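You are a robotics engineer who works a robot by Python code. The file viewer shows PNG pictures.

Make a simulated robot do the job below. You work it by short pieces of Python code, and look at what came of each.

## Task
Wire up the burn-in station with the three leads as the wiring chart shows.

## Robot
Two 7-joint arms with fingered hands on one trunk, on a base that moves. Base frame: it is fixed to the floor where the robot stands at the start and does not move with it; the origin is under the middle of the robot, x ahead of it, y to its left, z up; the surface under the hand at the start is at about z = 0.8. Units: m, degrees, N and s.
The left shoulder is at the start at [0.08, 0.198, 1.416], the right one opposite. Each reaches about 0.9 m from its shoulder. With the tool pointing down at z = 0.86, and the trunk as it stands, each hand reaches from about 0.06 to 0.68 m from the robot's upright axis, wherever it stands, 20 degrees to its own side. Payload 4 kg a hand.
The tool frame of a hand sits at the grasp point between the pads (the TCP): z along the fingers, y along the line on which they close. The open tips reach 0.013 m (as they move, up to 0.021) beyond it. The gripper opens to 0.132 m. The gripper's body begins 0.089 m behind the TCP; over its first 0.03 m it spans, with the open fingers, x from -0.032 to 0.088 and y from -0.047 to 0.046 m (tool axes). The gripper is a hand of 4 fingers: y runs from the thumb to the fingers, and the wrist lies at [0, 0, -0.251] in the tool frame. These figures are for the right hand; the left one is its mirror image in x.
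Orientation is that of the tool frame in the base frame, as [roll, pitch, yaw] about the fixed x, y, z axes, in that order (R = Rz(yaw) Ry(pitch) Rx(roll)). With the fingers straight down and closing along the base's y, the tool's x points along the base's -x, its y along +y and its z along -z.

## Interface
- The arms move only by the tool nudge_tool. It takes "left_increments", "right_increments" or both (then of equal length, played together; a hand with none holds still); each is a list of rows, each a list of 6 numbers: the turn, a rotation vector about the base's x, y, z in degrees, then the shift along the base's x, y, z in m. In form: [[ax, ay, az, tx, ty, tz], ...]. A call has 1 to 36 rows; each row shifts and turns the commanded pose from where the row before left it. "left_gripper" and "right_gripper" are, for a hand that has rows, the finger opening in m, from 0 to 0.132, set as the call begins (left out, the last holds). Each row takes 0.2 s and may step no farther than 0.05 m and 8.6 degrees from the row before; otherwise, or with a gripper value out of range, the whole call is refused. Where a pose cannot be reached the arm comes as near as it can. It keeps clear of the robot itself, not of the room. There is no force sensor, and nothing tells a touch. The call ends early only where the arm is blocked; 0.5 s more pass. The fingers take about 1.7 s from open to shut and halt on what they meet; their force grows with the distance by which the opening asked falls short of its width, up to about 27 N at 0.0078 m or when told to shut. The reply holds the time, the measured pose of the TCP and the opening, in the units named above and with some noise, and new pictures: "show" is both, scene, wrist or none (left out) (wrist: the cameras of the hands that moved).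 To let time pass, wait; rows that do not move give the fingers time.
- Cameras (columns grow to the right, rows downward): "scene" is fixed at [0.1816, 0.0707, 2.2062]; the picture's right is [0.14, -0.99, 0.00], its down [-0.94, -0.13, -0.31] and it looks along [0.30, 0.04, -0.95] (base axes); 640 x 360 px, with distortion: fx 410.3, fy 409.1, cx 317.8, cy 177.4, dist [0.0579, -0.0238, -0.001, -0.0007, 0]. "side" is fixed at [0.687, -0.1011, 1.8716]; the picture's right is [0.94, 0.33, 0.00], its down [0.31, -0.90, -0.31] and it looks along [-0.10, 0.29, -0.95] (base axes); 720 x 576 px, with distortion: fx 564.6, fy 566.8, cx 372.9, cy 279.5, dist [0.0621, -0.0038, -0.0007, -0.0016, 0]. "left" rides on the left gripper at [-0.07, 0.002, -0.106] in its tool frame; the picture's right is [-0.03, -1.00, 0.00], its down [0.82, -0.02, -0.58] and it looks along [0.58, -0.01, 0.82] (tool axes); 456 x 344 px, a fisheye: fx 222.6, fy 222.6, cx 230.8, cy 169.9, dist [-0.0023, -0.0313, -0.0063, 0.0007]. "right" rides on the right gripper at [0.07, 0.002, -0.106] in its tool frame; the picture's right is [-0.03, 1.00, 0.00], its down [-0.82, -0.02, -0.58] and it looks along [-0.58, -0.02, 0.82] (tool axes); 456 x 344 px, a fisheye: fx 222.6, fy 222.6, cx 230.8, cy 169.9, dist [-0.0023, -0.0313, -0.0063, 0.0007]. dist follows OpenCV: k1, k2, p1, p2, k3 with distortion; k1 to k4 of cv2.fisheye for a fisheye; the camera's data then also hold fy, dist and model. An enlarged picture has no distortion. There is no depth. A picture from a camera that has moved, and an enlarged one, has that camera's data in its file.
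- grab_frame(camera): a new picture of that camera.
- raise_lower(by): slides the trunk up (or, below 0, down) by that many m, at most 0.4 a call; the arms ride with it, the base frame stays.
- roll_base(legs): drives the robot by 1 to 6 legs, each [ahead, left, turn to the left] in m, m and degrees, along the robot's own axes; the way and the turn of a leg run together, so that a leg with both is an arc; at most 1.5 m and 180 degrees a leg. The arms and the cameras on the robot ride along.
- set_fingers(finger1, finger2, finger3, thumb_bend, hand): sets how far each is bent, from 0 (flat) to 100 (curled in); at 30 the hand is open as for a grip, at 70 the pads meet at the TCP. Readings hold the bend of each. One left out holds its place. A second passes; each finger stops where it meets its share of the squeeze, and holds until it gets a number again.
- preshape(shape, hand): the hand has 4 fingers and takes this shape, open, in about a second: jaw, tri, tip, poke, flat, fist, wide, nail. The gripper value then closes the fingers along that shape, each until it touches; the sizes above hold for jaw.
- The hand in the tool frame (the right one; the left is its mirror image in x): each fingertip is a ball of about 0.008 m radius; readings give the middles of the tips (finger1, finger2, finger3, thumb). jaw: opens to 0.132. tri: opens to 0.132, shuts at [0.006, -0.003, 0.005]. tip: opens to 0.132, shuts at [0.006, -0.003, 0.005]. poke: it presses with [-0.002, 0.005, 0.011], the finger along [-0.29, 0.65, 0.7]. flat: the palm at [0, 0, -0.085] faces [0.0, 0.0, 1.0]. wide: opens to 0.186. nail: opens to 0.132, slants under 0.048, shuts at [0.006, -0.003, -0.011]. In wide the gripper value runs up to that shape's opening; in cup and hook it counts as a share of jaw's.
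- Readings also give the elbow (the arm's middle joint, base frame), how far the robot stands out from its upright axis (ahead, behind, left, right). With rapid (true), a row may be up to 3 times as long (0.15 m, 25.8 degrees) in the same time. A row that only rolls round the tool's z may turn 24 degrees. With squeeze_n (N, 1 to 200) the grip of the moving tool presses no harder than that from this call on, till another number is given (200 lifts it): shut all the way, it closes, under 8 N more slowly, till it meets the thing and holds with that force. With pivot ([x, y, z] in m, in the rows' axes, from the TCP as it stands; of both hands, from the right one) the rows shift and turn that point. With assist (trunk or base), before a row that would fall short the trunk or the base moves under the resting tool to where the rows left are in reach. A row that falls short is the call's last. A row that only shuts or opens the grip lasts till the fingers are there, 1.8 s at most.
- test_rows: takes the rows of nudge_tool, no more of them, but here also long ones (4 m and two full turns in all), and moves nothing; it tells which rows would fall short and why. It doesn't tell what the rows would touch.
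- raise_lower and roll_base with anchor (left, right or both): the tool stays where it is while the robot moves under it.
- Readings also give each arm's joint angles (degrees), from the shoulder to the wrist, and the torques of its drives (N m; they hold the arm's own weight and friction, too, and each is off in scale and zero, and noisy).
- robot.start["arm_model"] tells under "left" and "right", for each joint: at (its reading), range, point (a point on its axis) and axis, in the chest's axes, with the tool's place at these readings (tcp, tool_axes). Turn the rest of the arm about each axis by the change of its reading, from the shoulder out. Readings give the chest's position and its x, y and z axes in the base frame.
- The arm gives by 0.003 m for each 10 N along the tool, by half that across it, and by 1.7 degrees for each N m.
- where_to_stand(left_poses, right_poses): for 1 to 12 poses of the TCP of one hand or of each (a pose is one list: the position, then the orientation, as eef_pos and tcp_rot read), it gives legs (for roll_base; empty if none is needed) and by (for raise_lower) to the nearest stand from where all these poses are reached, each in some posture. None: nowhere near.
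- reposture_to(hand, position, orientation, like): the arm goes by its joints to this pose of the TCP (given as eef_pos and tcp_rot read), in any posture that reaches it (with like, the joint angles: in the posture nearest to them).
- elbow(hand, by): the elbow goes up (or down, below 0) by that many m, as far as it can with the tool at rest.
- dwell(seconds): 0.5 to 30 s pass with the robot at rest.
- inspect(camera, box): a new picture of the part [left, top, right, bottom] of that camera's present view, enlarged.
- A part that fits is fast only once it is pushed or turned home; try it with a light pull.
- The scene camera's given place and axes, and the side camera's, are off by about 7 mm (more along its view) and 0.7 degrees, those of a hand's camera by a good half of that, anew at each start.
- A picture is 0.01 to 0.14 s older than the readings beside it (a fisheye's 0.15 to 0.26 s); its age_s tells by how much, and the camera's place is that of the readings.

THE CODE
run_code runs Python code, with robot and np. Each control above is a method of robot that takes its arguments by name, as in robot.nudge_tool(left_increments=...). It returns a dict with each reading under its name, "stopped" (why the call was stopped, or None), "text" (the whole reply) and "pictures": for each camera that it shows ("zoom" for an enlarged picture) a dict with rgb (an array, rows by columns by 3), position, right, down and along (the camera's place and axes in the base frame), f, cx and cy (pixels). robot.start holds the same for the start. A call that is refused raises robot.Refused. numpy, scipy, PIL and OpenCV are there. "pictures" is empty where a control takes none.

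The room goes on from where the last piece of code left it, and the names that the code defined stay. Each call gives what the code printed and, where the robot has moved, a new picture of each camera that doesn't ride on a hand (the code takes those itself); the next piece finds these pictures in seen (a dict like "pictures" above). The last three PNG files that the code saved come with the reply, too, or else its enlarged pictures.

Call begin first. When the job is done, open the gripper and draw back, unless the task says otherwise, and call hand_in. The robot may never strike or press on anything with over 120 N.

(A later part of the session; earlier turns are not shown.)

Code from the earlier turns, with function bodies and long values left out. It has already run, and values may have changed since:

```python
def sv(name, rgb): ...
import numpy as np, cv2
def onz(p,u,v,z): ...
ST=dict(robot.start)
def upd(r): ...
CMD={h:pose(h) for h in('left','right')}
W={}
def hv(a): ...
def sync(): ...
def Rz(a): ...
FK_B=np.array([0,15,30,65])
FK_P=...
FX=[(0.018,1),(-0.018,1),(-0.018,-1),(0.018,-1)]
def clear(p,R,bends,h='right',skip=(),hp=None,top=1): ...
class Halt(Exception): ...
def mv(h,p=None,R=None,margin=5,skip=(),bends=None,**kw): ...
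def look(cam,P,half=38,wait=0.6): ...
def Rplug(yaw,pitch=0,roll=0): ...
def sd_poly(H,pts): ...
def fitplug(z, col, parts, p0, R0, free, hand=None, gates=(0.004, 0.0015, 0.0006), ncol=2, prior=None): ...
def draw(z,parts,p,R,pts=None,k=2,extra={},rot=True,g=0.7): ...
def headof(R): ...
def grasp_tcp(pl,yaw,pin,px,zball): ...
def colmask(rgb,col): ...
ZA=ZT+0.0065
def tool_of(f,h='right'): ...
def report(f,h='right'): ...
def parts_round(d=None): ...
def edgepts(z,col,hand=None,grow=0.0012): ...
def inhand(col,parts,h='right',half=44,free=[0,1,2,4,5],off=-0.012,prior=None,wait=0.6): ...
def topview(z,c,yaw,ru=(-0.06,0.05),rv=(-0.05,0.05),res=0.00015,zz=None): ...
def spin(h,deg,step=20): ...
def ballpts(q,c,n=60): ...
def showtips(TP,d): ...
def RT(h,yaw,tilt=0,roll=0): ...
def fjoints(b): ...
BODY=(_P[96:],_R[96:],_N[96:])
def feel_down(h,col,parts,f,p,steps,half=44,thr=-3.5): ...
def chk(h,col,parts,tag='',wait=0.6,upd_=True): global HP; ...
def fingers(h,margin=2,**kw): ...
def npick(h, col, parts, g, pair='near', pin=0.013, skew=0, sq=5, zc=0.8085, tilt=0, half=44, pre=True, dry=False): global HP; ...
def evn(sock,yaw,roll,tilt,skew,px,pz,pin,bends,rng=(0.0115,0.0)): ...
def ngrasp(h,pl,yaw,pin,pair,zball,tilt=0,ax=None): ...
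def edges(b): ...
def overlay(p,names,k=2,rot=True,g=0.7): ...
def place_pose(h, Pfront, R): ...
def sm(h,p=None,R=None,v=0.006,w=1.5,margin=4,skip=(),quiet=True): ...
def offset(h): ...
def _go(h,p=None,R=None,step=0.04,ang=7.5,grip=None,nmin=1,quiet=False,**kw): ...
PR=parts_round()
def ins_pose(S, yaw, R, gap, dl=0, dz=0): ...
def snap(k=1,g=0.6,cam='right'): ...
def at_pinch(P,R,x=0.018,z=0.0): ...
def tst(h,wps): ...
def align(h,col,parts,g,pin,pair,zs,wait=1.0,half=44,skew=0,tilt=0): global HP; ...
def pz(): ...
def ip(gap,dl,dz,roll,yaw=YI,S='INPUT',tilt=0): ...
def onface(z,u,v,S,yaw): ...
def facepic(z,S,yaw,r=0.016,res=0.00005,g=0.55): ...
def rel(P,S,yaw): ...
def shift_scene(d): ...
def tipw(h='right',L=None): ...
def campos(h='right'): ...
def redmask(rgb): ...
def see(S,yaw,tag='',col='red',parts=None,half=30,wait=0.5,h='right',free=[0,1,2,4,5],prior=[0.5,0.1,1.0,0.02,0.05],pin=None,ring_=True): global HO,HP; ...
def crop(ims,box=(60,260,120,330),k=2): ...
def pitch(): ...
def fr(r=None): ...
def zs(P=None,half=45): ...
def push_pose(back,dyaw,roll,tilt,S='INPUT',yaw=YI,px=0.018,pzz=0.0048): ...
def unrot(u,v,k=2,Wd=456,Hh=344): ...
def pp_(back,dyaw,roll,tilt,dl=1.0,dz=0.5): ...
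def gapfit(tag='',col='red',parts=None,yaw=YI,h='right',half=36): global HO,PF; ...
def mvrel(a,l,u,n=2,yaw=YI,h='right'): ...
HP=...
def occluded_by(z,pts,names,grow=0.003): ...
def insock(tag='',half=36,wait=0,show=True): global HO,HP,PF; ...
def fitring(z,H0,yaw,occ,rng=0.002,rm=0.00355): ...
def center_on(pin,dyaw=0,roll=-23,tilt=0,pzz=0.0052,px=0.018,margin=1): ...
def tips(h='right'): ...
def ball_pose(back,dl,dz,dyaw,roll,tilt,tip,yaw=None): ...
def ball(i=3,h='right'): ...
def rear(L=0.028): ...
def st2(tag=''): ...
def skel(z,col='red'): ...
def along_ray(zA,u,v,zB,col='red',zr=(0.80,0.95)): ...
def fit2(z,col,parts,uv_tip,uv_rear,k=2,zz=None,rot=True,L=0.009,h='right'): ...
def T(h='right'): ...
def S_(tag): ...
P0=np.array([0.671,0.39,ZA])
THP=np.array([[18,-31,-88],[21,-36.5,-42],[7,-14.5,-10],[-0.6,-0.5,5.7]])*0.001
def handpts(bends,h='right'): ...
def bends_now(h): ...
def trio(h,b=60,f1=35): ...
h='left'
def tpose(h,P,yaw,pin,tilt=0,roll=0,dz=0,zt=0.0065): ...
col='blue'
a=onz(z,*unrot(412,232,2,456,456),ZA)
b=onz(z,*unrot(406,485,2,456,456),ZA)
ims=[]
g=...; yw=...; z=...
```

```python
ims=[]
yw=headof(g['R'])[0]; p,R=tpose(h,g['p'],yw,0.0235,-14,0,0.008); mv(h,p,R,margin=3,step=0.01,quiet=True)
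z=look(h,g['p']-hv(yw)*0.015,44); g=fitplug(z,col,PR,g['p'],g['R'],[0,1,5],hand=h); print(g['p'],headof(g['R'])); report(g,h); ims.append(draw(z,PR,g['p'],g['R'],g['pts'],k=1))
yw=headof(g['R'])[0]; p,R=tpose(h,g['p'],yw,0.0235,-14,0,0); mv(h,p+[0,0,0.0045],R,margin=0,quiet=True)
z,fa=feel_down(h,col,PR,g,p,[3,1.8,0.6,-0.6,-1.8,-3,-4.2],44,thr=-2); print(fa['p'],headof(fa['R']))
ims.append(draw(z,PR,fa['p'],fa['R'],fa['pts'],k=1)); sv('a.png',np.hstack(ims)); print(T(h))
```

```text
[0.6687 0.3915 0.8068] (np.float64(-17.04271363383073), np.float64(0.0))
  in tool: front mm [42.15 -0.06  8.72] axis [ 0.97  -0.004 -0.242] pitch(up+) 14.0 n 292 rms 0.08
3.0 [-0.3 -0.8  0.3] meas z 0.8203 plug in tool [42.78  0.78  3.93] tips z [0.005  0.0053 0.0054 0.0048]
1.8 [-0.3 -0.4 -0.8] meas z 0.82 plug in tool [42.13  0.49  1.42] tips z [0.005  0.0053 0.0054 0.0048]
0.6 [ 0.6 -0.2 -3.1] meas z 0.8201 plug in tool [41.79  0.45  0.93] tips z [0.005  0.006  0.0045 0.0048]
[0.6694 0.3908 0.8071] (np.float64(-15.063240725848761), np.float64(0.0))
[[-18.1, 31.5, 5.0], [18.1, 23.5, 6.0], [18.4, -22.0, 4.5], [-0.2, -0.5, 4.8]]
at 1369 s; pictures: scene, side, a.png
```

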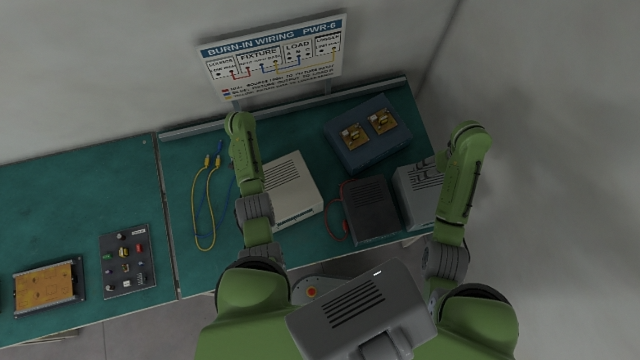

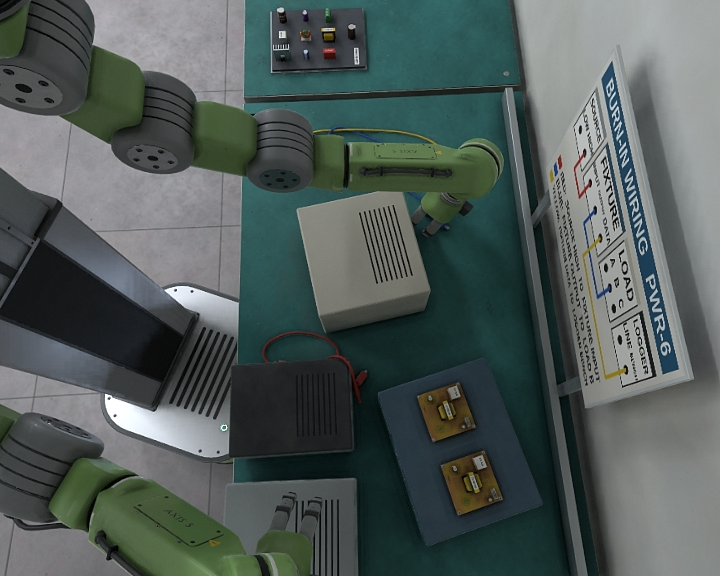

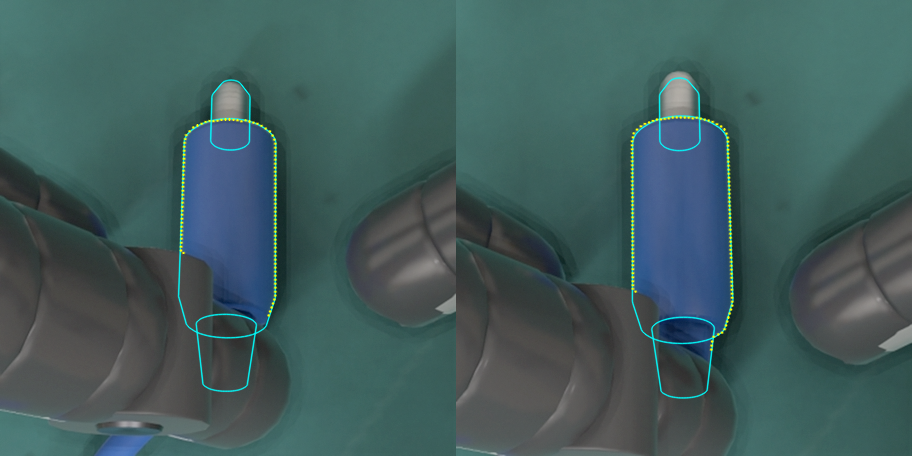

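```python
def pz(h=None):
    s=(0.018*np.sign(HP[0][0]-HP[1][0,0]*0.013)-HP[0][0])/HP[1][0,0]; return round((HP[0]+HP[1][:,0]*s)[2]*1000,2),round(-s*1000,1)
def sq(h,n): upd(robot.nudge_tool(**{h+'_increments':[[0]*6]},squeeze_n=n))
def settle(h,n=8):
    last=None
    for i in range(n):
        upd(robot.dwell(seconds=0.7)); t=T(h)
        if t==last: break
        last=t
    return t
ims=[]; HP=tool_of(fa,h)
_go(h,p+[0,0,0.001],quiet=True); sq(h,5)
upd(robot.set_fingers(hand=h,finger2=70,finger3=70)); print(T(h)); print(settle(h))
z,f=chk(h,col,PR,'shut'); print(pz())
sm(h,CMD[h][0]+[0,0,0.012],v=0.002,margin=-3); z,f=chk(h,col,PR,'up'); print(pz())
sv('a.png',np.hstack(ims))
```

```text
[[-18.1, 31.5, 5.0], [18.0, 21.7, 5.5], [18.7, -22.1, 6.3], [-0.2, -0.5, 4.8]]
[[-18.1, 31.5, 5.0], [18.0, 21.7, 5.5], [18.7, -22.1, 6.3], [-0.2, -0.5, 4.8]]
shut   in tool: front mm [42.12  0.12  1.19] axis [ 0.936 -0.043 -0.351] pitch(up+) 20.5 n 350 rms 0.08
     tips [ 31.5   5.   21.7   5.5 -22.1   6.3  -0.5   4.8]
(np.float64(10.22), np.float64(25.8))
up   in tool: front mm [46.6   0.15 13.56] axis [ 0.95  -0.039 -0.309] pitch(up+) 18.0 n 288 rms 0.06
     tips [ 31.5   5.   21.7   5.5 -22.1   6.3  -0.5   4.8]
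(np.float64(22.86), np.float64(30.1))
at 1376 s; pictures: scene, side, a.png
```

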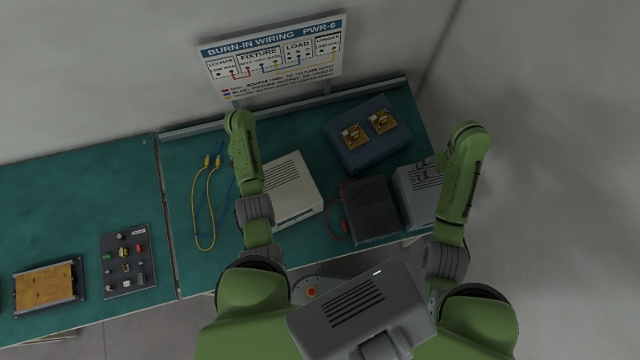

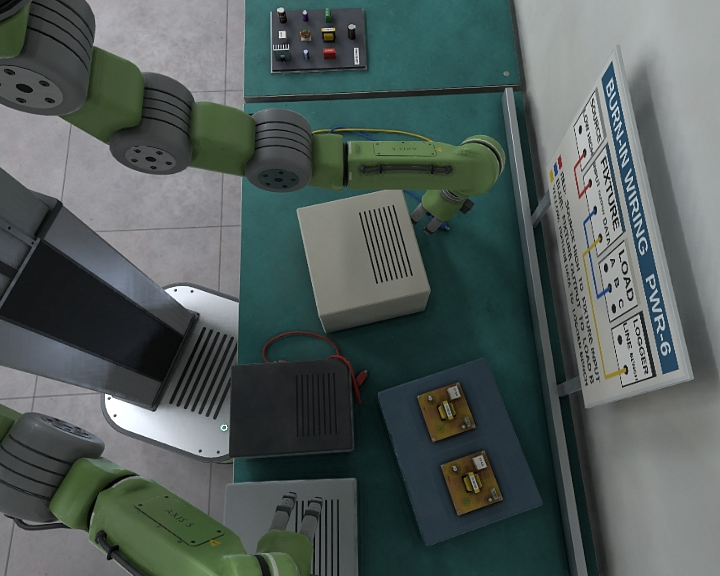

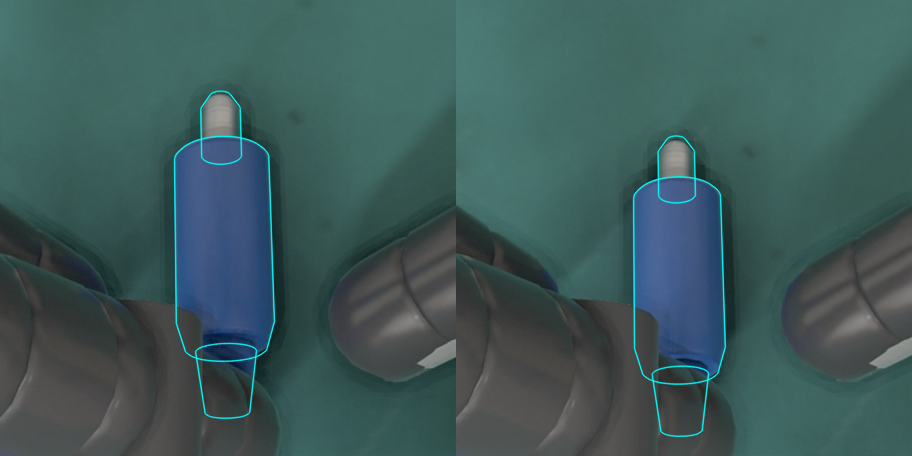

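```python
ims=[]
sq(h,20); upd(robot.set_fingers(hand=h,finger2=64,finger3=64)); print(settle(h))
g=dict(p=np.array([f['p'][0],f['p'][1],ZA]),R=Rplug(headof(f['R'])[0]))
for dz in (0.007,0.004):
    z=look(h,g['p']-hv(yw)*0.015,44); g=fitplug(z,col,PR,g['p'],g['R'],[0,1,5],hand=h); print(g['p'],headof(g['R'])); report(g,h)
    yw=headof(g['R'])[0]; p,R=tpose(h,g['p'],yw,0.0235,-16,0,0); sm(h,p+[0,0,dz],R,v=0.002,margin=-3)
z,fa=feel_down(h,col,PR,g,p,[3,2.4,1.8,1.2,0.6,0],44,thr=-1.2); print(fa['p'],headof(fa['R'])); HP=tool_of(fa,h); print(pz())
ims.append(draw(z,PR,fa['p'],fa['R'],fa['pts'],k=1))
sq(h,10); upd(robot.set_fingers(hand=h,finger2=70,finger3=70)); print(T(h)); print(settle(h))
z,f=chk(h,col,PR,'shut'); print(pz()); sv('a.png',np.hstack(ims))
```

```text
[[-18.1, 31.5, 5.0], [18.3, 18.8, 4.5], [17.4, -18.0, 5.0], [-0.2, -0.5, 4.8]]
[0.6701 0.3914 0.8068] (np.float64(-15.076936731036772), np.float64(0.0))
  in tool: front mm [45.26 -0.32 13.1 ] axis [ 0.97  -0.034 -0.242] pitch(up+) 14.0 n 283 rms 0.08
[0.6697 0.3909 0.8068] (np.float64(-14.84535536842142), np.float64(0.0))
  in tool: front mm [42.3   0.53  6.81] axis [ 0.961 -0.004 -0.276] pitch(up+) 16.0 n 310 rms 0.10
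3.0 [ 0.4  0.1 -0.2] meas z 0.8209 plug in tool [41.58  1.2   1.76] tips z [0.005  0.0045 0.005  0.0048]
2.4 [0.3 0.1 0. ] meas z 0.8209 plug in tool [41.64  1.23  1.81] tips z [0.005  0.0045 0.005  0.0048]
1.8 [-0.3 -0.2 -0.5] meas z 0.8212 plug in tool [40.98  1.34 -0.25] tips z [0.005  0.0045 0.005  0.0048]
1.2 [ 0.9  0.7 -2.2] meas z 0.8199 plug in tool [41.    0.8  -0.67] tips z [0.005  0.0045 0.0037 0.0048]
[0.6701 0.39   0.8086] (np.float64(-13.442655040939622), np.float64(0.0))
(np.float64(5.92), np.float64(23.9))
[[-18.1, 31.5, 5.0], [18.0, 17.2, 7.4], [19.0, -10.6, 7.2], [-0.2, -0.5, 4.8]]
[[-18.1, 31.5, 5.0], [17.8, 17.9, 7.0], [17.5, -9.5, 6.8], [-0.2, -0.5, 4.8]]
shut   in tool: front mm [35.86  1.97 -4.84] axis [ 0.68  -0.069 -0.73 ] pitch(up+) 46.9 n 98 rms 0.26
     tips [31.5  5.  17.9  7.  -9.5  6.8 -0.5  4.8]
(np.float64(14.34), np.float64(26.3))
at 1393 s; pictures: scene, side, a.png
```

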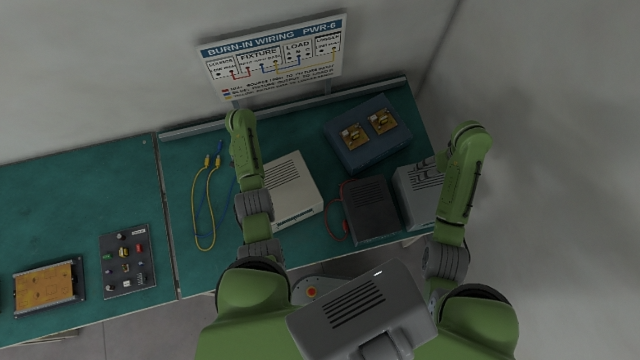

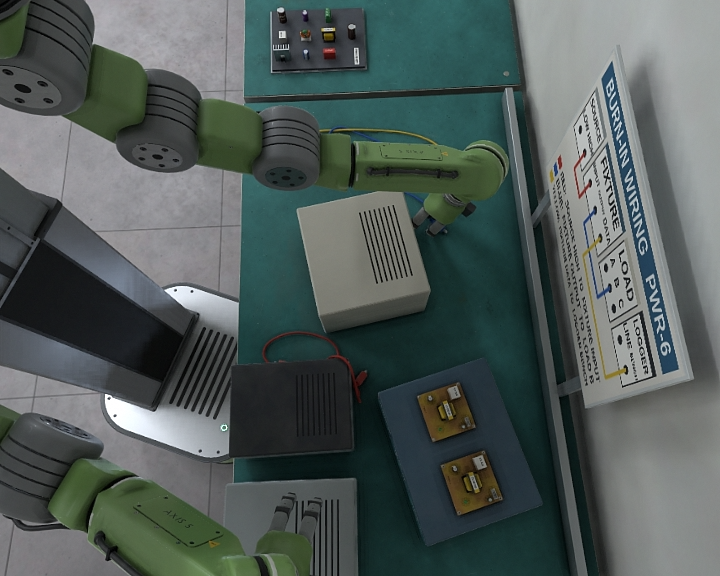

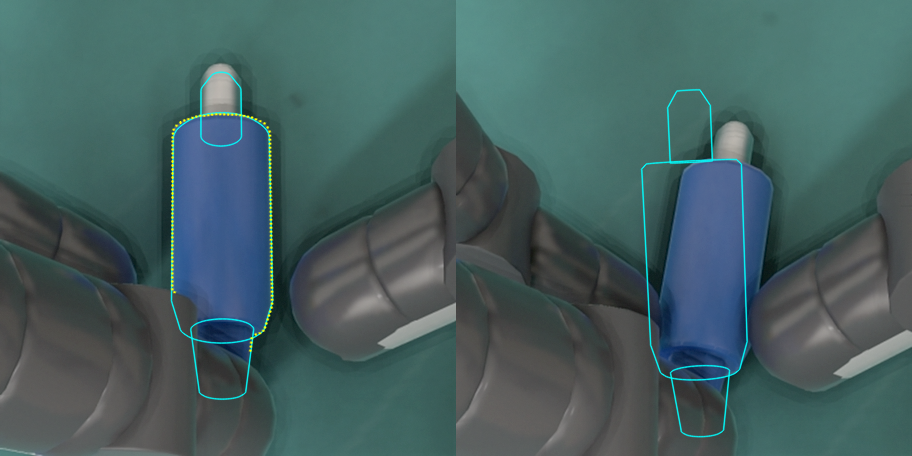

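```python
def refit(h,col,parts,tag='',half=44,wait=0.5,dy=(-0.004,0,0.004),dyaw=(-8,0,8),free=[0,1,2,4,5],prior=[0.05,0.02,0.3,0.02,0.02]):
    global HP
    p_,R_=CMD[h]; P=p_+R_@HP[0]; RR=R_@HP[1]; z=look(h,P-RR[:,0]*0.010,half,wait); best=None
    for a in dy:
        for b in dyaw:
            try: f=fitplug(z,col,parts,P+RR[:,1]*a,RR@Rz(b),free,hand=h,prior=prior,ncol=1,gates=(0.003,0.0012,0.0005))
            except Exception as e: continue
            sc=f['n']*(1-min(f['rms'],0.4)/0.5)
            if best is None or sc>best[0]: best=(sc,f)
    f=best[1]; HP=tool_of(f,h); print(tag,end=''); report(f,h); print('     pz',pz(),'tips',T(h)[1:3])
    ims.append(draw(z,parts,f['p'],f['R'],f['pts'],k=1)); return z,f
ims=[]; HP=tool_of(fa,h); HP=(HP[0]+[0,0.006,0.002],HP[1])
z,f=refit(h,col,PR,'now')
sm(h,CMD[h][0]+[0,0,0.0015],v=0.001,margin=-5); sq(h,200)
upd(robot.set_fingers(hand=h,finger2=67,finger3=67)); print(T(h)); print(settle(h))
z,f=refit(h,col,PR,'sym'); sv('a.png',np.hstack(ims))
```

```text
now  in tool: front mm [41.98  7.24  4.67] axis [ 0.961  0.133 -0.241] pitch(up+) 14.0 n 267 rms 0.13
     pz (np.float64(10.69), np.float64(24.9)) tips [[17.8, 17.9, 7.0], [17.5, -9.5, 6.8]]
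[[-18.1, 31.5, 5.0], [18.0, 19.6, 8.3], [18.5, -7.0, 8.3], [-0.2, -0.5, 4.8]]
[[-18.1, 31.5, 5.0], [18.8, 16.3, 5.7], [17.9, -12.4, 5.9], [-0.2, -0.5, 4.8]]
sym  in tool: front mm [44.56  3.51  3.95] axis [ 0.942  0.03  -0.336] pitch(up+) 19.6 n 279 rms 0.08
     pz (np.float64(13.42), np.float64(28.2)) tips [[18.8, 16.3, 5.7], [17.9, -12.4, 5.9]]
at 1398 s; pictures: scene, side, a.png
```

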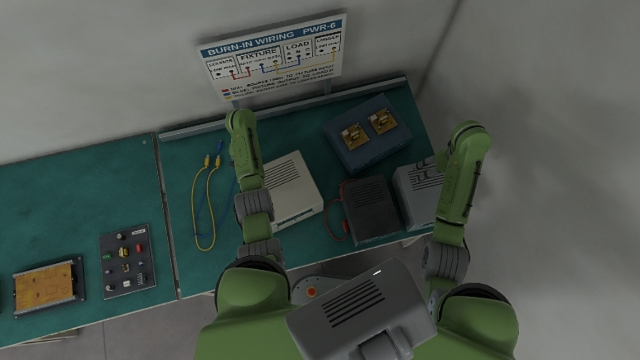

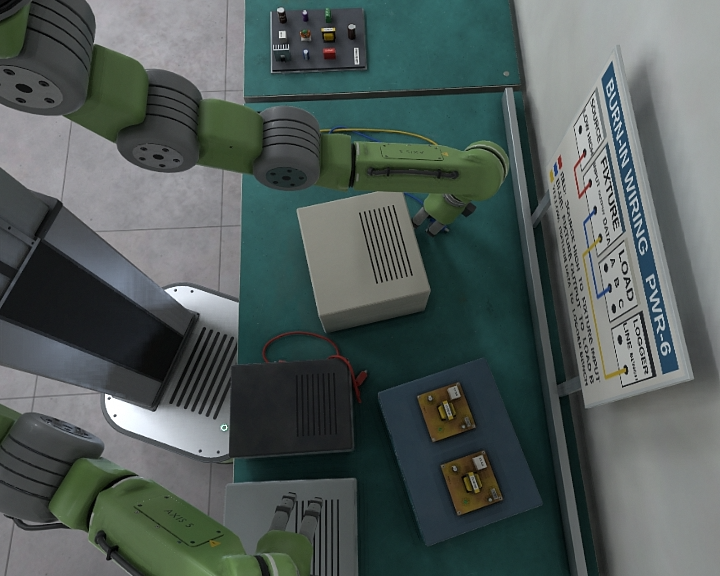

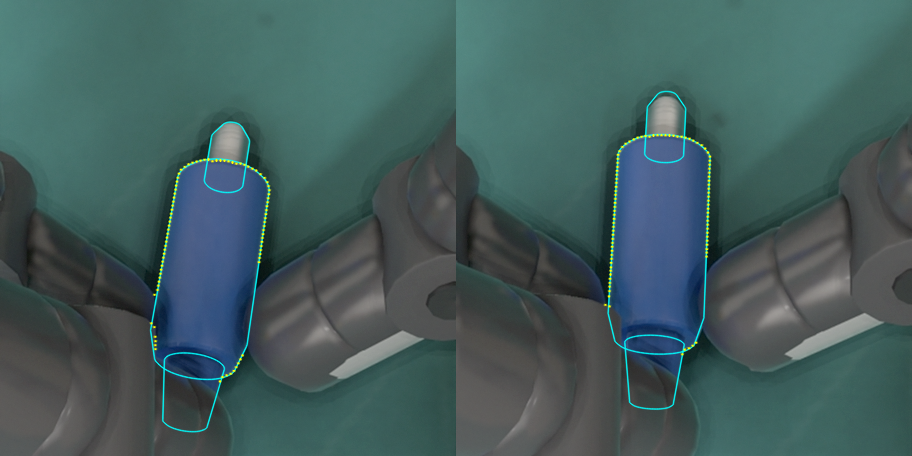

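```python
ims=[]
upd(robot.set_fingers(hand=h,finger2=61,finger3=61)); settle(h)
sm(h,CMD[h][0]+[0,0,0.02],v=0.004,margin=-5)
z=look(h,f['p']-hv(yw)*0.015,44); g=fitplug(z,col,PR,np.r_[f['p'][:2],ZA],Rplug(headof(f['R'])[0]),[0,1,5],hand=h); print(g['p'],headof(g['R']),g['n'],g['rms']); yw=headof(g['R'])[0]
mv(h,CMD[h][0]+[0,0.005,0.15],RT(h,yw),quiet=True)
upd(robot.preshape(shape='jaw',hand=h)); upd(robot.nudge_tool(left_increments=[[0]*6],left_gripper=0.026)); print(settle(h))
for pin in (0.010,0.013,0.016): print(pin,clear(*ngrasp(h,g['p'],yw,pin,'far',0.8085),bends_now(h),h,skip=('table',)))
p,R=ngrasp(h,g['p'],yw,0.012,'far',0.8085); mv(h,[p[0],p[1],0.96],R,quiet=True); mv(h,p+[0,0,0.035],R,margin=3,quiet=True)
z=look(h,g['p']-hv(yw)*0.015,44); g=fitplug(z,col,PR,g['p'],g['R'],[0,1,5],hand=h); print(g['p'],headof(g['R']),g['n'],g['rms']); sv('a.png',draw(z,PR,g['p'],g['R'],g['pts'],k=1))
```

```text
[0.6709 0.3871 0.8068] (np.float64(-16.649203638649464), np.float64(0.0)) 265 0.10663051240494284
[[-18.2, 20.4, 5.0], [18.2, 20.7, 4.7], [18.5, -21.0, 4.9], [-17.2, -21.6, 4.2]]
0.01 (5.9, 'load', 'cam')
0.013 (4.8, 'load', 'palm')
0.016 (2.9, 'load', 'palm')
[0.6709 0.3877 0.8068] (np.float64(-16.356189829655037), np.float64(0.0)) 405 0.10015998054912358
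at 1413 s; pictures: scene, side, a.png
```

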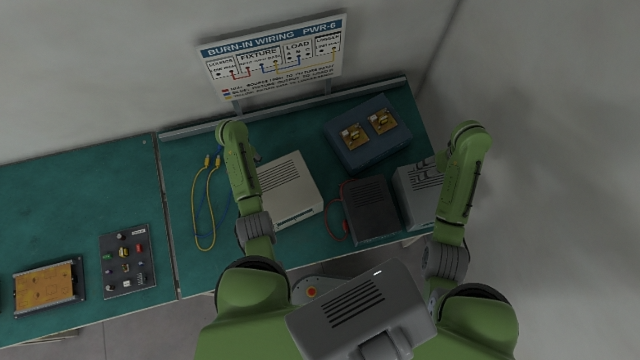

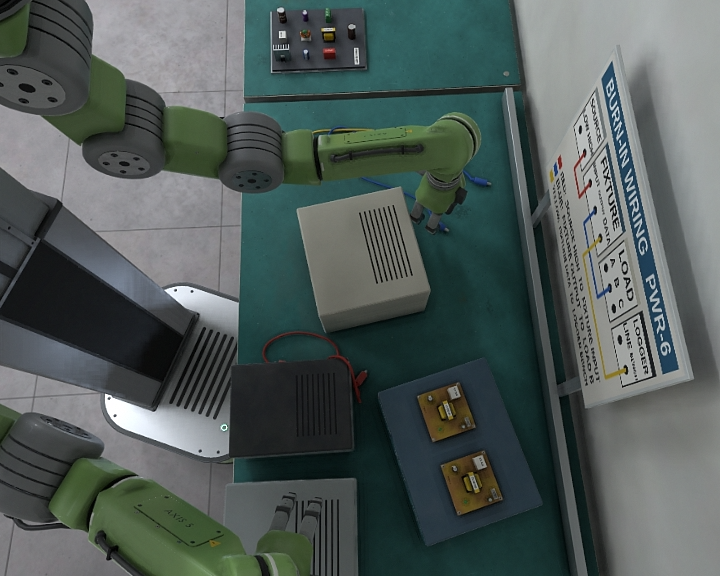

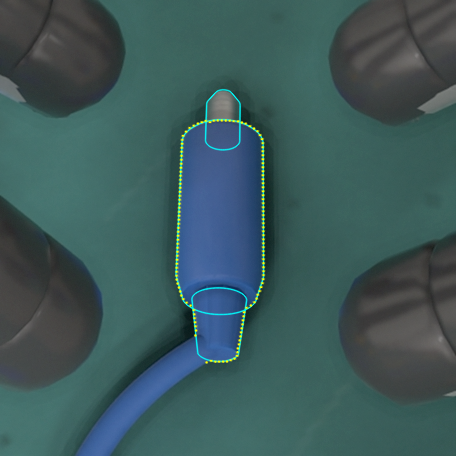

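```python
ims=[]; yw=headof(g['R'])[0]
p,R=ngrasp(h,g['p'],yw,0.016,'near',0.8085); print(tst(h,[(p+[0,0,0.03],R),(p,R)]))
mv(h,p+[0,0,0.03],R,quiet=True)
z,fa=npick(h,col,PR,g,'near',0.016,dry=True); print(pz()); ims.append(draw(z,PR,fa['p'],fa['R'],k=1))
upd(robot.nudge_tool(left_increments=[[0]*6],left_gripper=0.0,squeeze_n=6)); z,f=chk(h,col,PR,'shut',1.0); print(pz())
sm(h,CMD[h][0]+[0,0,0.02],v=0.003,margin=-5); z,f=chk(h,col,PR,'up'); print(pz()); sv('a.png',np.hstack(ims))
```

```text
every row is in reach
  in tool: front mm [-2.1   0.36 26.7 ] axis [ 1.     0.005 -0.   ] pitch(up+) 0.0 n 500 rms 0.13
  in tool: front mm [-2.62  0.58 12.7 ] axis [ 1.    -0.001  0.   ] pitch(up+) -0.0 n 550 rms 0.18
1.5 [ 0.4  0.5 -0.2] meas z 0.8153 plug in tool [-1.5  -0.52  9.06] tips z [0.0052 0.0047 0.0049 0.0042]
0.3 [-2.8 -0.9 -0.7] meas z 0.8148 plug in tool [-0.81 -0.01  8.09] tips z [0.0047 0.0047 0.0049 0.0042]
-0.9 [-0.7 -0.4 -4.7] meas z 0.8149 plug in tool [-0.75  0.33  8.31] tips z [0.0047 0.0047 0.0049 0.0042]
(np.float64(8.31), np.float64(17.2))
shut   in tool: front mm [-0.74  0.12  7.13] axis [ 0.999 -0.005 -0.046] pitch(up+) 2.6 n 422 rms 0.13
     tips [ 11.6   4.5   6.    4.2  -5.    3.9 -11.9   4.8]
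(np.float64(7.92), np.float64(17.3))
up   in tool: front mm [-0.71  0.04  7.6 ] axis [ 0.998 -0.006 -0.062] pitch(up+) 3.6 n 434 rms 0.15
     tips [ 11.6   4.5   6.    4.2  -5.    3.9 -11.9   4.8]
(np.float64(8.68), np.float64(17.3))
at 1427 s; pictures: scene, side, a.png
```

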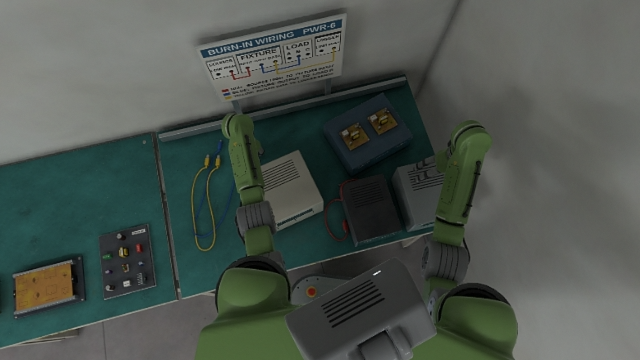

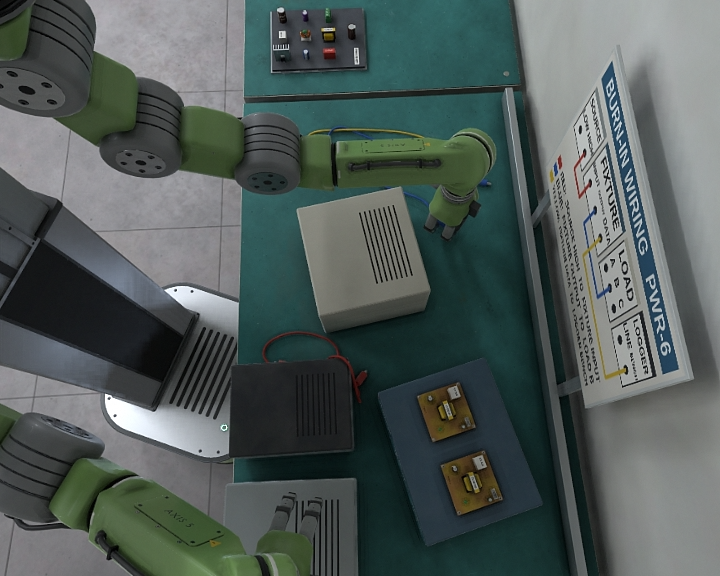

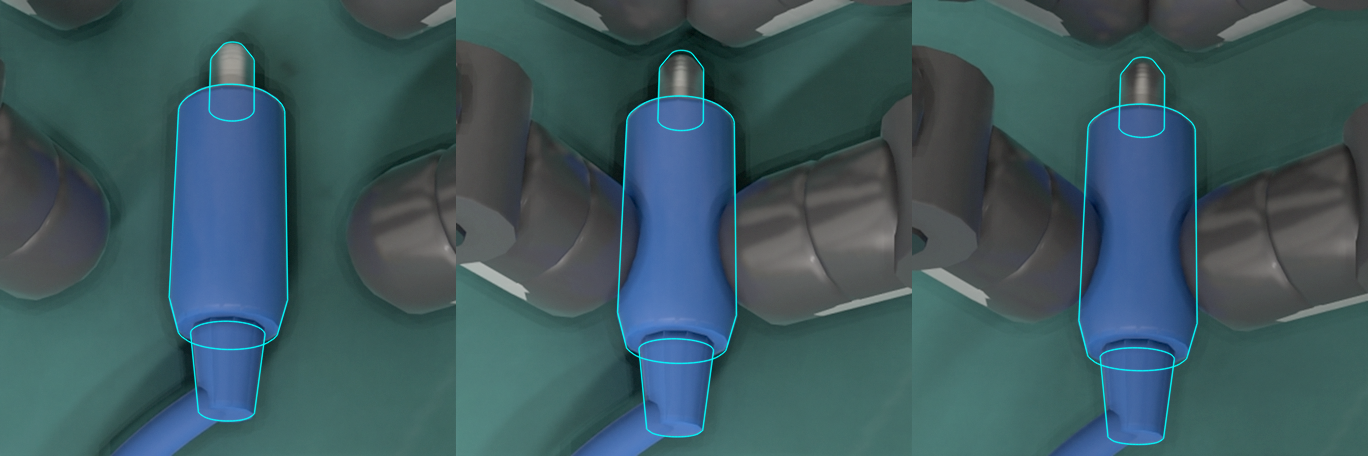

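```python
ims=[]
sm(h,[0.66,0.40,0.90],v=0.005); z,f=chk(h,col,PR,'a'); print(pz())
sm(h,[0.62,0.41,0.975],RT(h,-8),v=0.005); z,f=chk(h,col,PR,'b'); print(pz())
sm(h,[0.55,0.38,0.98],RT(h,5),v=0.005); z,f=chk(h,col,PR,'c'); print(pz())
sv('a.png',np.hstack(ims)); sv('b.png',snap(2,cam='left')); print(ST['left_joint angles'])
```

```text
a   in tool: front mm [-0.6   0.37  7.73] axis [ 0.997 -0.006 -0.072] pitch(up+) 4.1 n 424 rms 0.13
     tips [ 11.6   4.5   6.    4.2  -5.    3.9 -10.8   5.3]
(np.float64(8.99), np.float64(17.4))
b   in tool: front mm [-0.59  0.4   7.2 ] axis [ 0.994 -0.004 -0.11 ] pitch(up+) 6.3 n 429 rms 0.15
     tips [ 11.6   4.5   6.    4.2  -5.    3.9 -11.1   4. ]
(np.float64(9.13), np.float64(17.5))
c   in tool: front mm [-0.59  0.52  7.75] axis [ 0.997  0.001 -0.075] pitch(up+) 4.3 n 438 rms 0.15
     tips [ 11.6   4.5   6.    4.2  -5.    3.9 -11.1   4. ]
(np.float64(9.06), np.float64(17.5))
[26.7, -21.9, 84.6, 49.5, 58.5, -146.2, -53.4]
at 1443 s; pictures: scene, side, a.png, b.png
```

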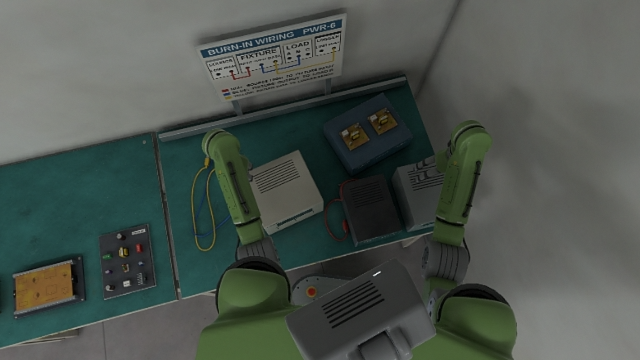

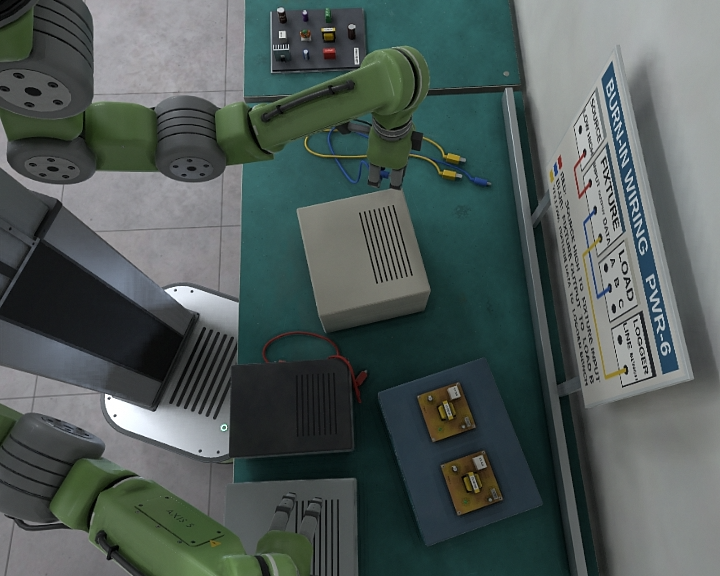

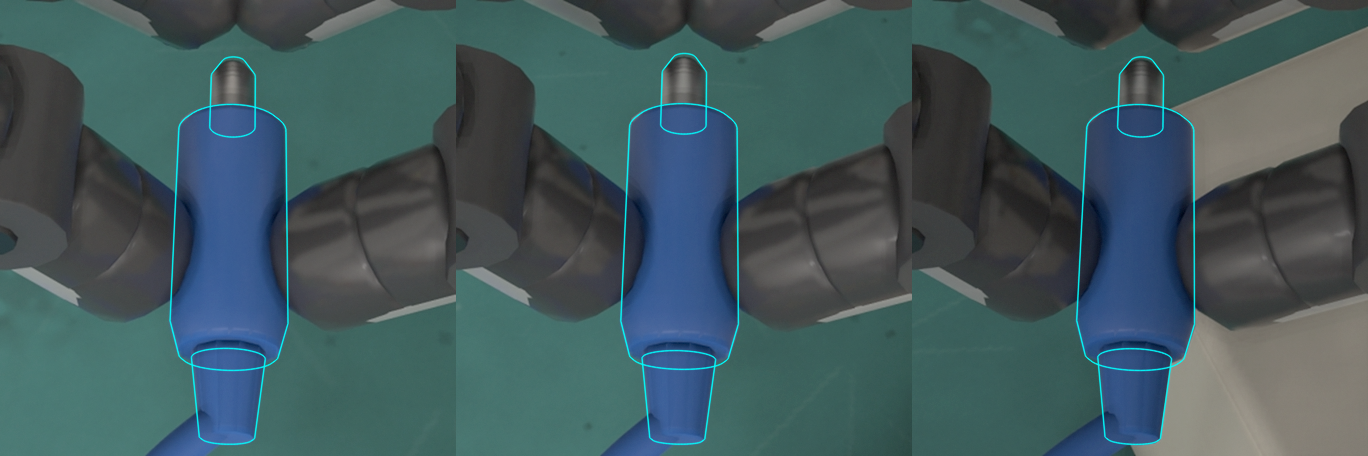

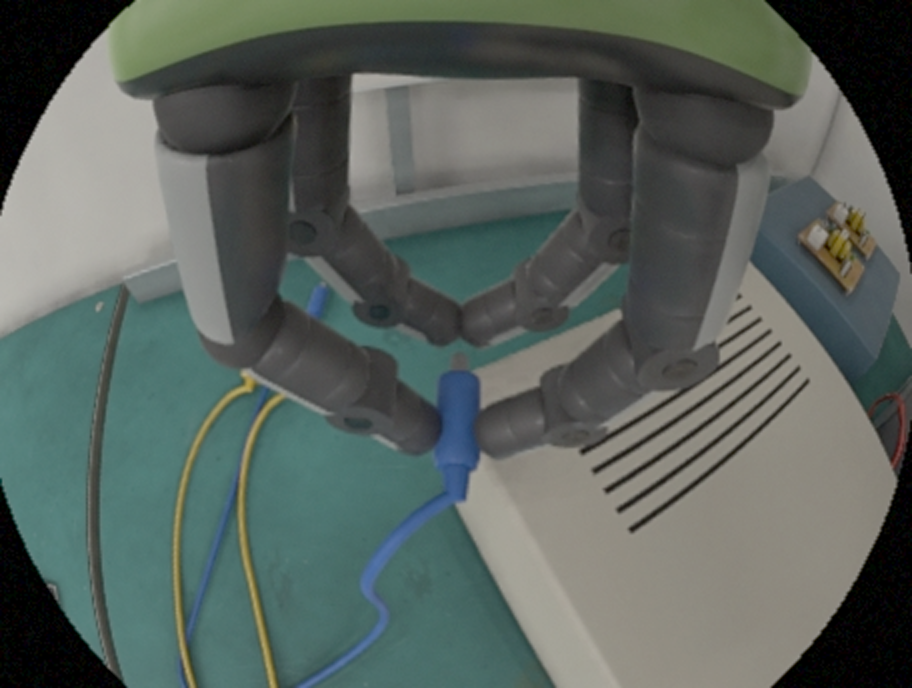

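```python
ims=[]
r=upd(robot.roll_base(legs=[[-0.11,0,0]],anchor='left')); print(r['text'][:600]); sync(); print(CMD['left'][0],CMD['right'][0])
z,f=chk(h,col,PR,'c'); print(pz())
print(tst(h,[(np.array([0.43,0.33,0.98]),RT(h,20)),(np.array([0.36,0.22,0.97]),RT(h,32)),(np.array([0.385,0.17,0.95]),RT(h,32)),(np.array([0.395,0.175,0.815]),RT(h,32)),(np.array([0.35,0.15,0.815]),RT(h,32))]))
```

```text
clock: 1445.5
left_eef_pos: [0.5524, 0.3784, 0.9781]
left_tcp_rot: [-179.7, 0.1, 4.7]
left_grip_width: 0.0072
left_shape: jaw
left_bend: [68.0, 71.0, 71.0, 67.0]
left_fingertips: [[-0.0184, 0.0116, 0.0045], [0.0181, 0.006, 0.0042], [0.0179, -0.005, 0.0039], [-0.0182, -0.0111, 0.004]]
left_joint angles: [21.1, 9.1, 65.3, 33.2, 51.5, -136.9, -54.8]
left_joint torques: [0.63, 21.6, 10.75, 8.09, -0.02, -0.16, 0.1]
left_elbow: [0.2705, 0.2702, 1.1745]
right_eef_pos: [0.5099, -0.2415, 1.0355]
right_tcp_rot: [-179.8, -0.1, -170.4]
right_grip_width: 0.1308
right_shape: jaw
right_bend: [30.0, 30.0, 30.
[0.5523 0.3789 0.9792] [ 0.5097 -0.2401  1.0351]
c   in tool: front mm [-0.6   0.53  7.83] axis [ 0.997  0.002 -0.072] pitch(up+) 4.1 n 444 rms 0.16
     tips [ 11.6   4.5   6.    4.2  -5.    3.9 -11.1   4. ]
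(np.float64(9.08), np.float64(17.4))
left hand would fall short: row 2, 3 (row 2: the arm would meet the robot's body; short by 0.066 m and 6.0 degrees; another posture of the arm reaches the last pose; with assist the robot looks for a place from which the rows are in reach)
at 1447 s; pictures: scene, side, 2228_zoom.png
```

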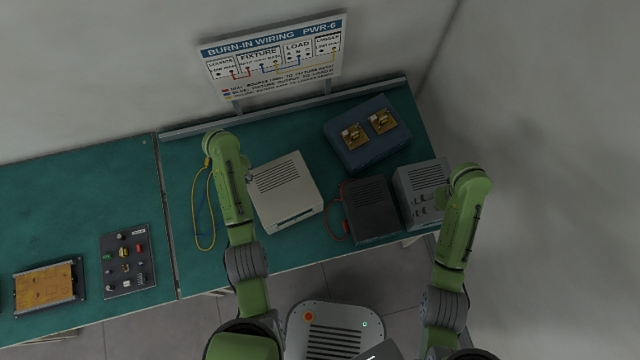

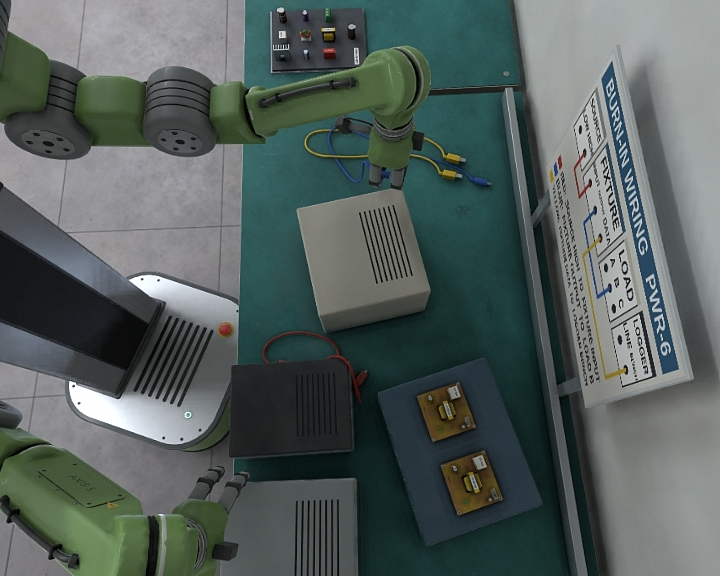

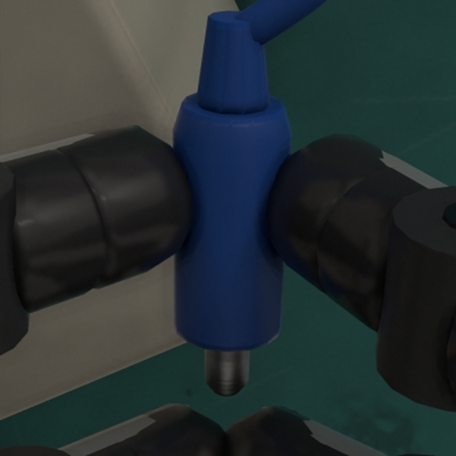

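```python
A=np.array
path=[(A([0.43,0.35,0.97]),RT(h,15)),(A([0.36,0.31,0.90]),RT(h,25)),(A([0.355,0.22,0.87]),RT(h,32)),(A([0.39,0.172,0.85]),RT(h,32)),(A([0.395,0.175,0.815]),RT(h,32)),(A([0.35,0.15,0.815]),RT(h,32)),(W['B']-hv(32.3)*0.05+[0,0,0.005],RT(h,32,-8))]
for dx in (0,0.04,0.08): print(dx,tst(h,[(p+[dx,0,0],R) for p,R in path]))
print([clear(p,R,bends_now(h),h,skip=('table',)) for p,R in path]); print({k:ST[k] for k in ST if 'chest' in k or 'robot' in k or 'trunk' in k})
```

```text
0 every row is in reach
0.04 every row is in reach
0.08 every row is in reach
[(30.7, 'load', 'f2.2'), (0.1, 'load', 'f2.1'), (46.7, 'load', 'f3.0'), (28.9, 'load', 'blk'), (9.0, 'load', 'blk'), (60.4, 'load', 'blk'), (4.7, 'load', 'palm')]
{'trunk travel left (down, up)': [-0.76, 0.08], 'robot x, y, heading': [0.002, 0.0038, 0.0], 'chest position': [0.0064, 0.0014, 1.3515], 'chest axes': [[1.0, 0.0, -0.0024], [0.0, 1.0, -0.0004], [0.0024, 0.0004, 1.0]]}
at 1447 s; pictures: scene, side
```

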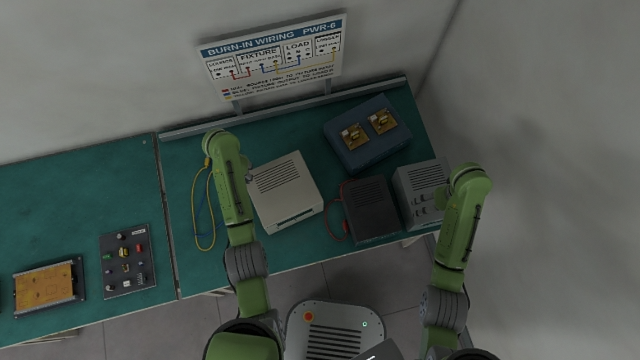

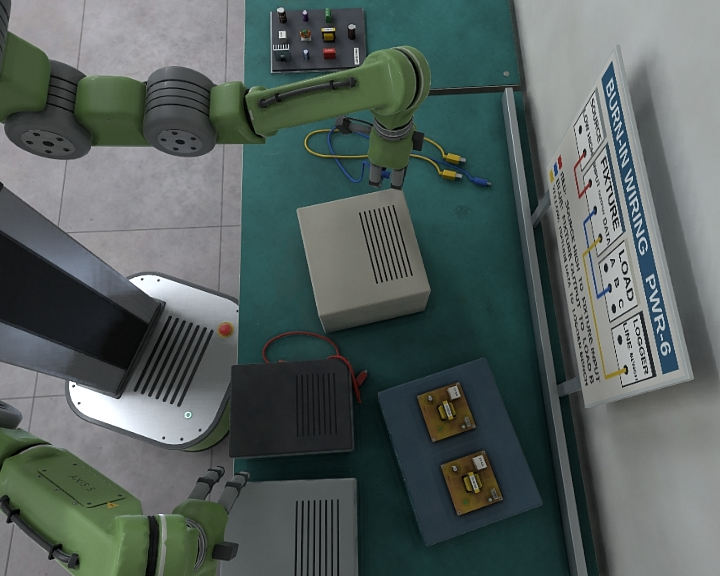

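```python
ims=[]
path=[(A([0.43,0.36,0.965]),RT(h,10)),(A([0.365,0.345,0.945]),RT(h,15)),(A([0.338,0.29,0.90]),RT(h,20)),(A([0.35,0.21,0.87]),RT(h,25)),(A([0.385,0.17,0.85]),RT(h,28))]
print(tst(h,path))
for i,(p,R) in enumerate(path):
    sm(h,p,R,v=0.005)
    if i in(1,3,4):
        z,f=chk(h,col,PR,str(i)); print(pz())
        if f['n']<200: raise Halt('lost')
sv('a.png',np.hstack(ims)); sv('b.png',snap(2,cam='left'))
```

```text
every row is in reach
Traceback (most recent call last):
  File "code206", line 5, in <module>
    sm(h,p,R,v=0.005)
    ~~^^^^^^^^^^^^^^^
  File "code79", line 14, in sm
    CMD[h]=(pm,Rm); raise Halt('move fell short %s %s %s'%(r['stopped'],extra,np.round((pm-pt)*1000,1)))
                    ^^^^^^^^^^^^^^^^^^^^^^^^^^^^^^^^^^^^^^^^^^^^^^^^^^^^^^^^^^^^^^^^^^^^^^^^^^^^^^^^^^^^
Halt: move fell short stopped in row 17 (left hand): the arm was blocked (arm near the robot's body); the commanded pose is now the measured one ["stopped in row 17 (left hand): the arm was blocked (arm near the robot's body); the commanded pose is now the measured one"] [13.7  3.7  3.8]
at 1457 s; pictures: scene, side
```

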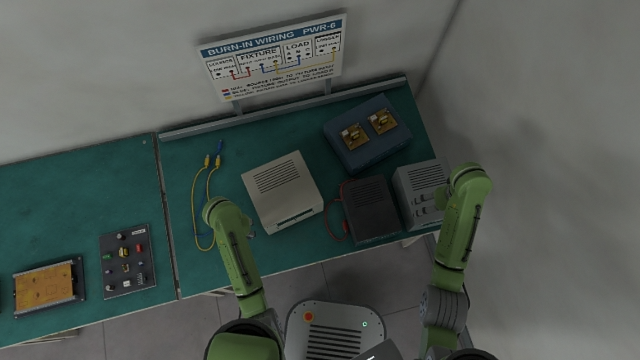

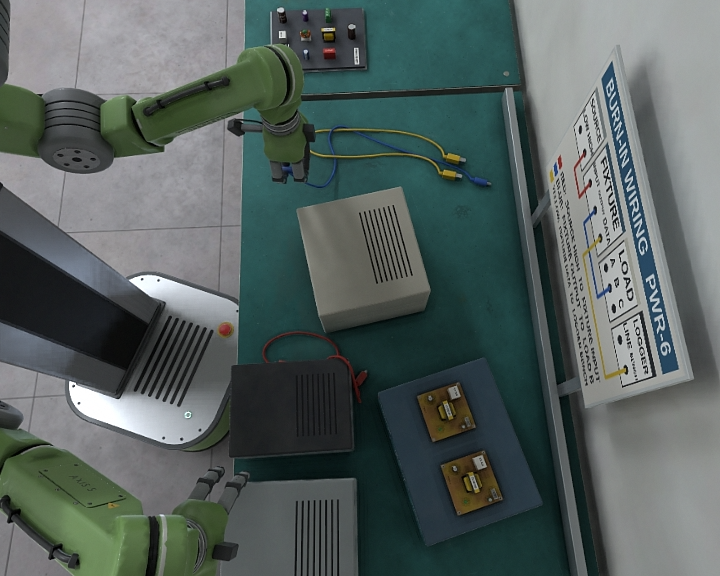

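```python
ims=[]; sync(); z,f=chk(h,col,PR,'c'); print(pz(),CMD[h][0],ST['left_joint angles'],ST['left_elbow'])
r=upd(robot.roll_base(legs=[[-0.08,0,0]],anchor='left')); sync(); print(r['stopped'],ST['robot x, y, heading'],CMD['left'][0],ST['left_joint angles'],ST['left_elbow'])
z,f=chk(h,col,PR,'c'); print(pz()); print(tst(h,path[1:])); sv('a.png',snap(2,cam='left'))
```

```text
c   in tool: front mm [-0.53  0.64  8.02] axis [ 0.997  0.005 -0.079] pitch(up+) 4.5 n 452 rms 0.15
     tips [ 11.6   4.5   6.    4.2  -5.    3.9 -11.1   4. ]
(np.float64(9.4), np.float64(17.5)) [0.3785 0.3487 0.9487] [27.2, -42.8, 88.3, 65.1, 56.4, -143.2, -46.8] [0.1125, 0.2124, 1.125]
None [-0.0787, -0.0012, -0.1] [0.3785 0.3488 0.9486] [22.0, -21.8, 82.5, 48.3, 54.0, -140.0, -44.0] [0.0948, 0.2333, 1.1385]
c   in tool: front mm [-0.5   0.65  8.17] axis [ 0.997  0.005 -0.077] pitch(up+) 4.4 n 458 rms 0.15
     tips [ 11.6   4.5   6.    4.2  -5.    3.9 -11.1   4. ]
(np.float64(9.52), np.float64(17.6))
every row is in reach
at 1462 s; pictures: scene, side, a.png
```

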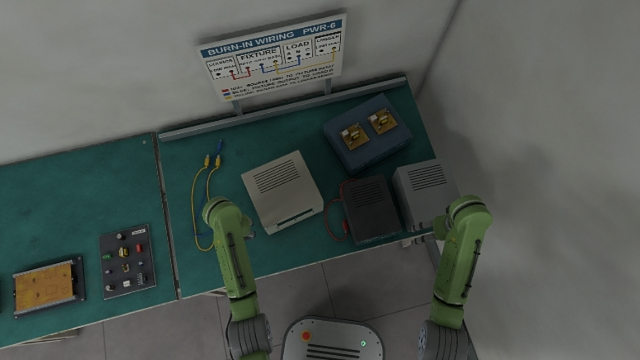

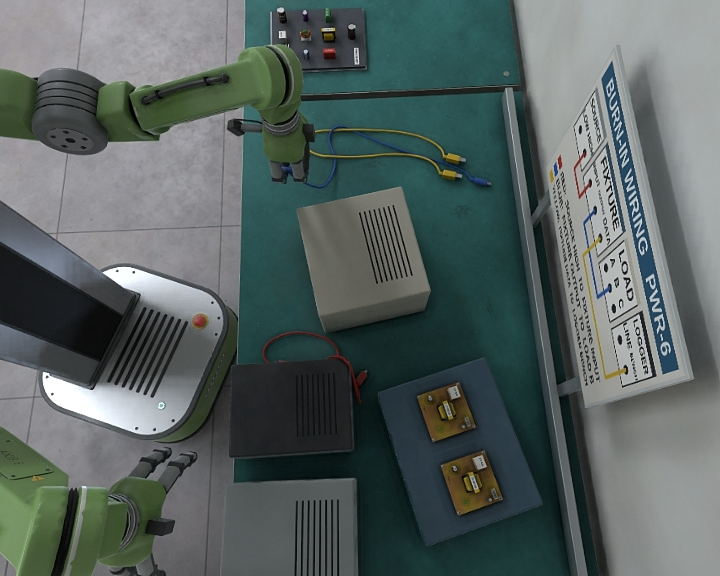

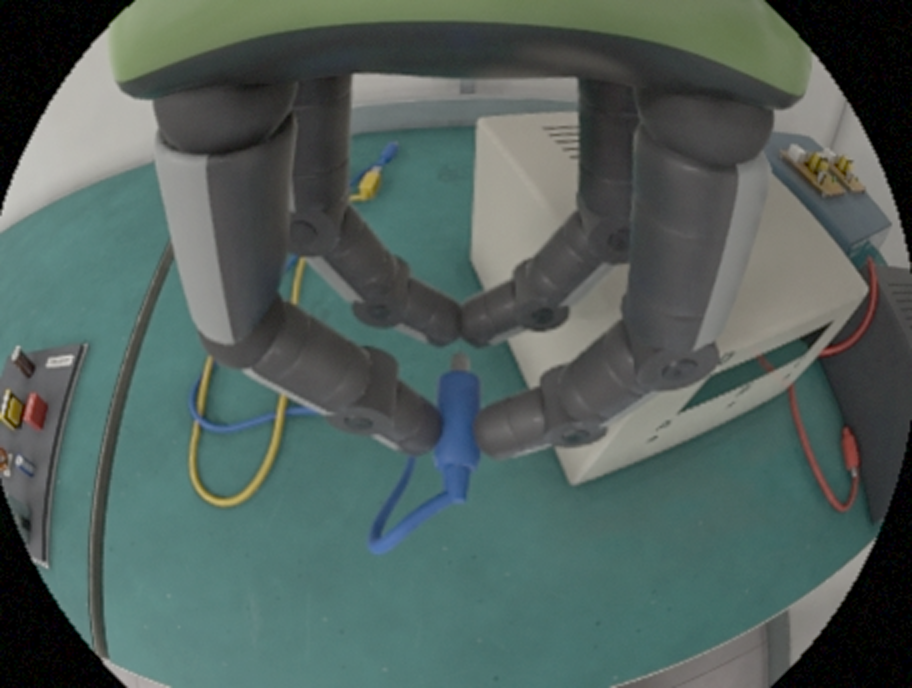

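```python
ims=[]
path=[(A([0.355,0.34,0.84]),RT(h,15)),(A([0.34,0.265,0.83]),RT(h,20)),(A([0.385,0.172,0.826]),RT(h,28))]
print(tst(h,path))
for i,(p,R) in enumerate(path):
    sm(h,p,R,v=0.005)
    z,f=chk(h,col,PR,str(i)); print(pz())
    if f['n']<200: break
sv('a.png',np.hstack(ims)); sv('b.png',snap(2,cam='left'))
```

```text
every row is in reach
0   in tool: front mm [-0.57  0.45  8.02] axis [ 0.996 -0.004 -0.088] pitch(up+) 5.1 n 455 rms 0.16
     tips [ 11.6   4.5   6.    4.2  -5.    3.9 -11.1   4. ]
(np.float64(9.56), np.float64(17.5))
1   in tool: front mm [-0.57  0.6   7.92] axis [ 0.996  0.004 -0.089] pitch(up+) 5.1 n 464 rms 0.18
     tips [ 11.6   4.5   6.    4.2  -5.    3.9 -11.1   4. ]
(np.float64(9.47), np.float64(17.5))
2   in tool: front mm [-0.47  1.27  8.17] axis [ 0.993  0.038 -0.113] pitch(up+) 6.5 n 442 rms 0.15
     tips [ 11.6   4.5   6.    4.2  -5.    3.9 -11.1   4. ]
(np.float64(10.17), np.float64(17.7))
at 1480 s; pictures: scene, side, a.png, b.png
```

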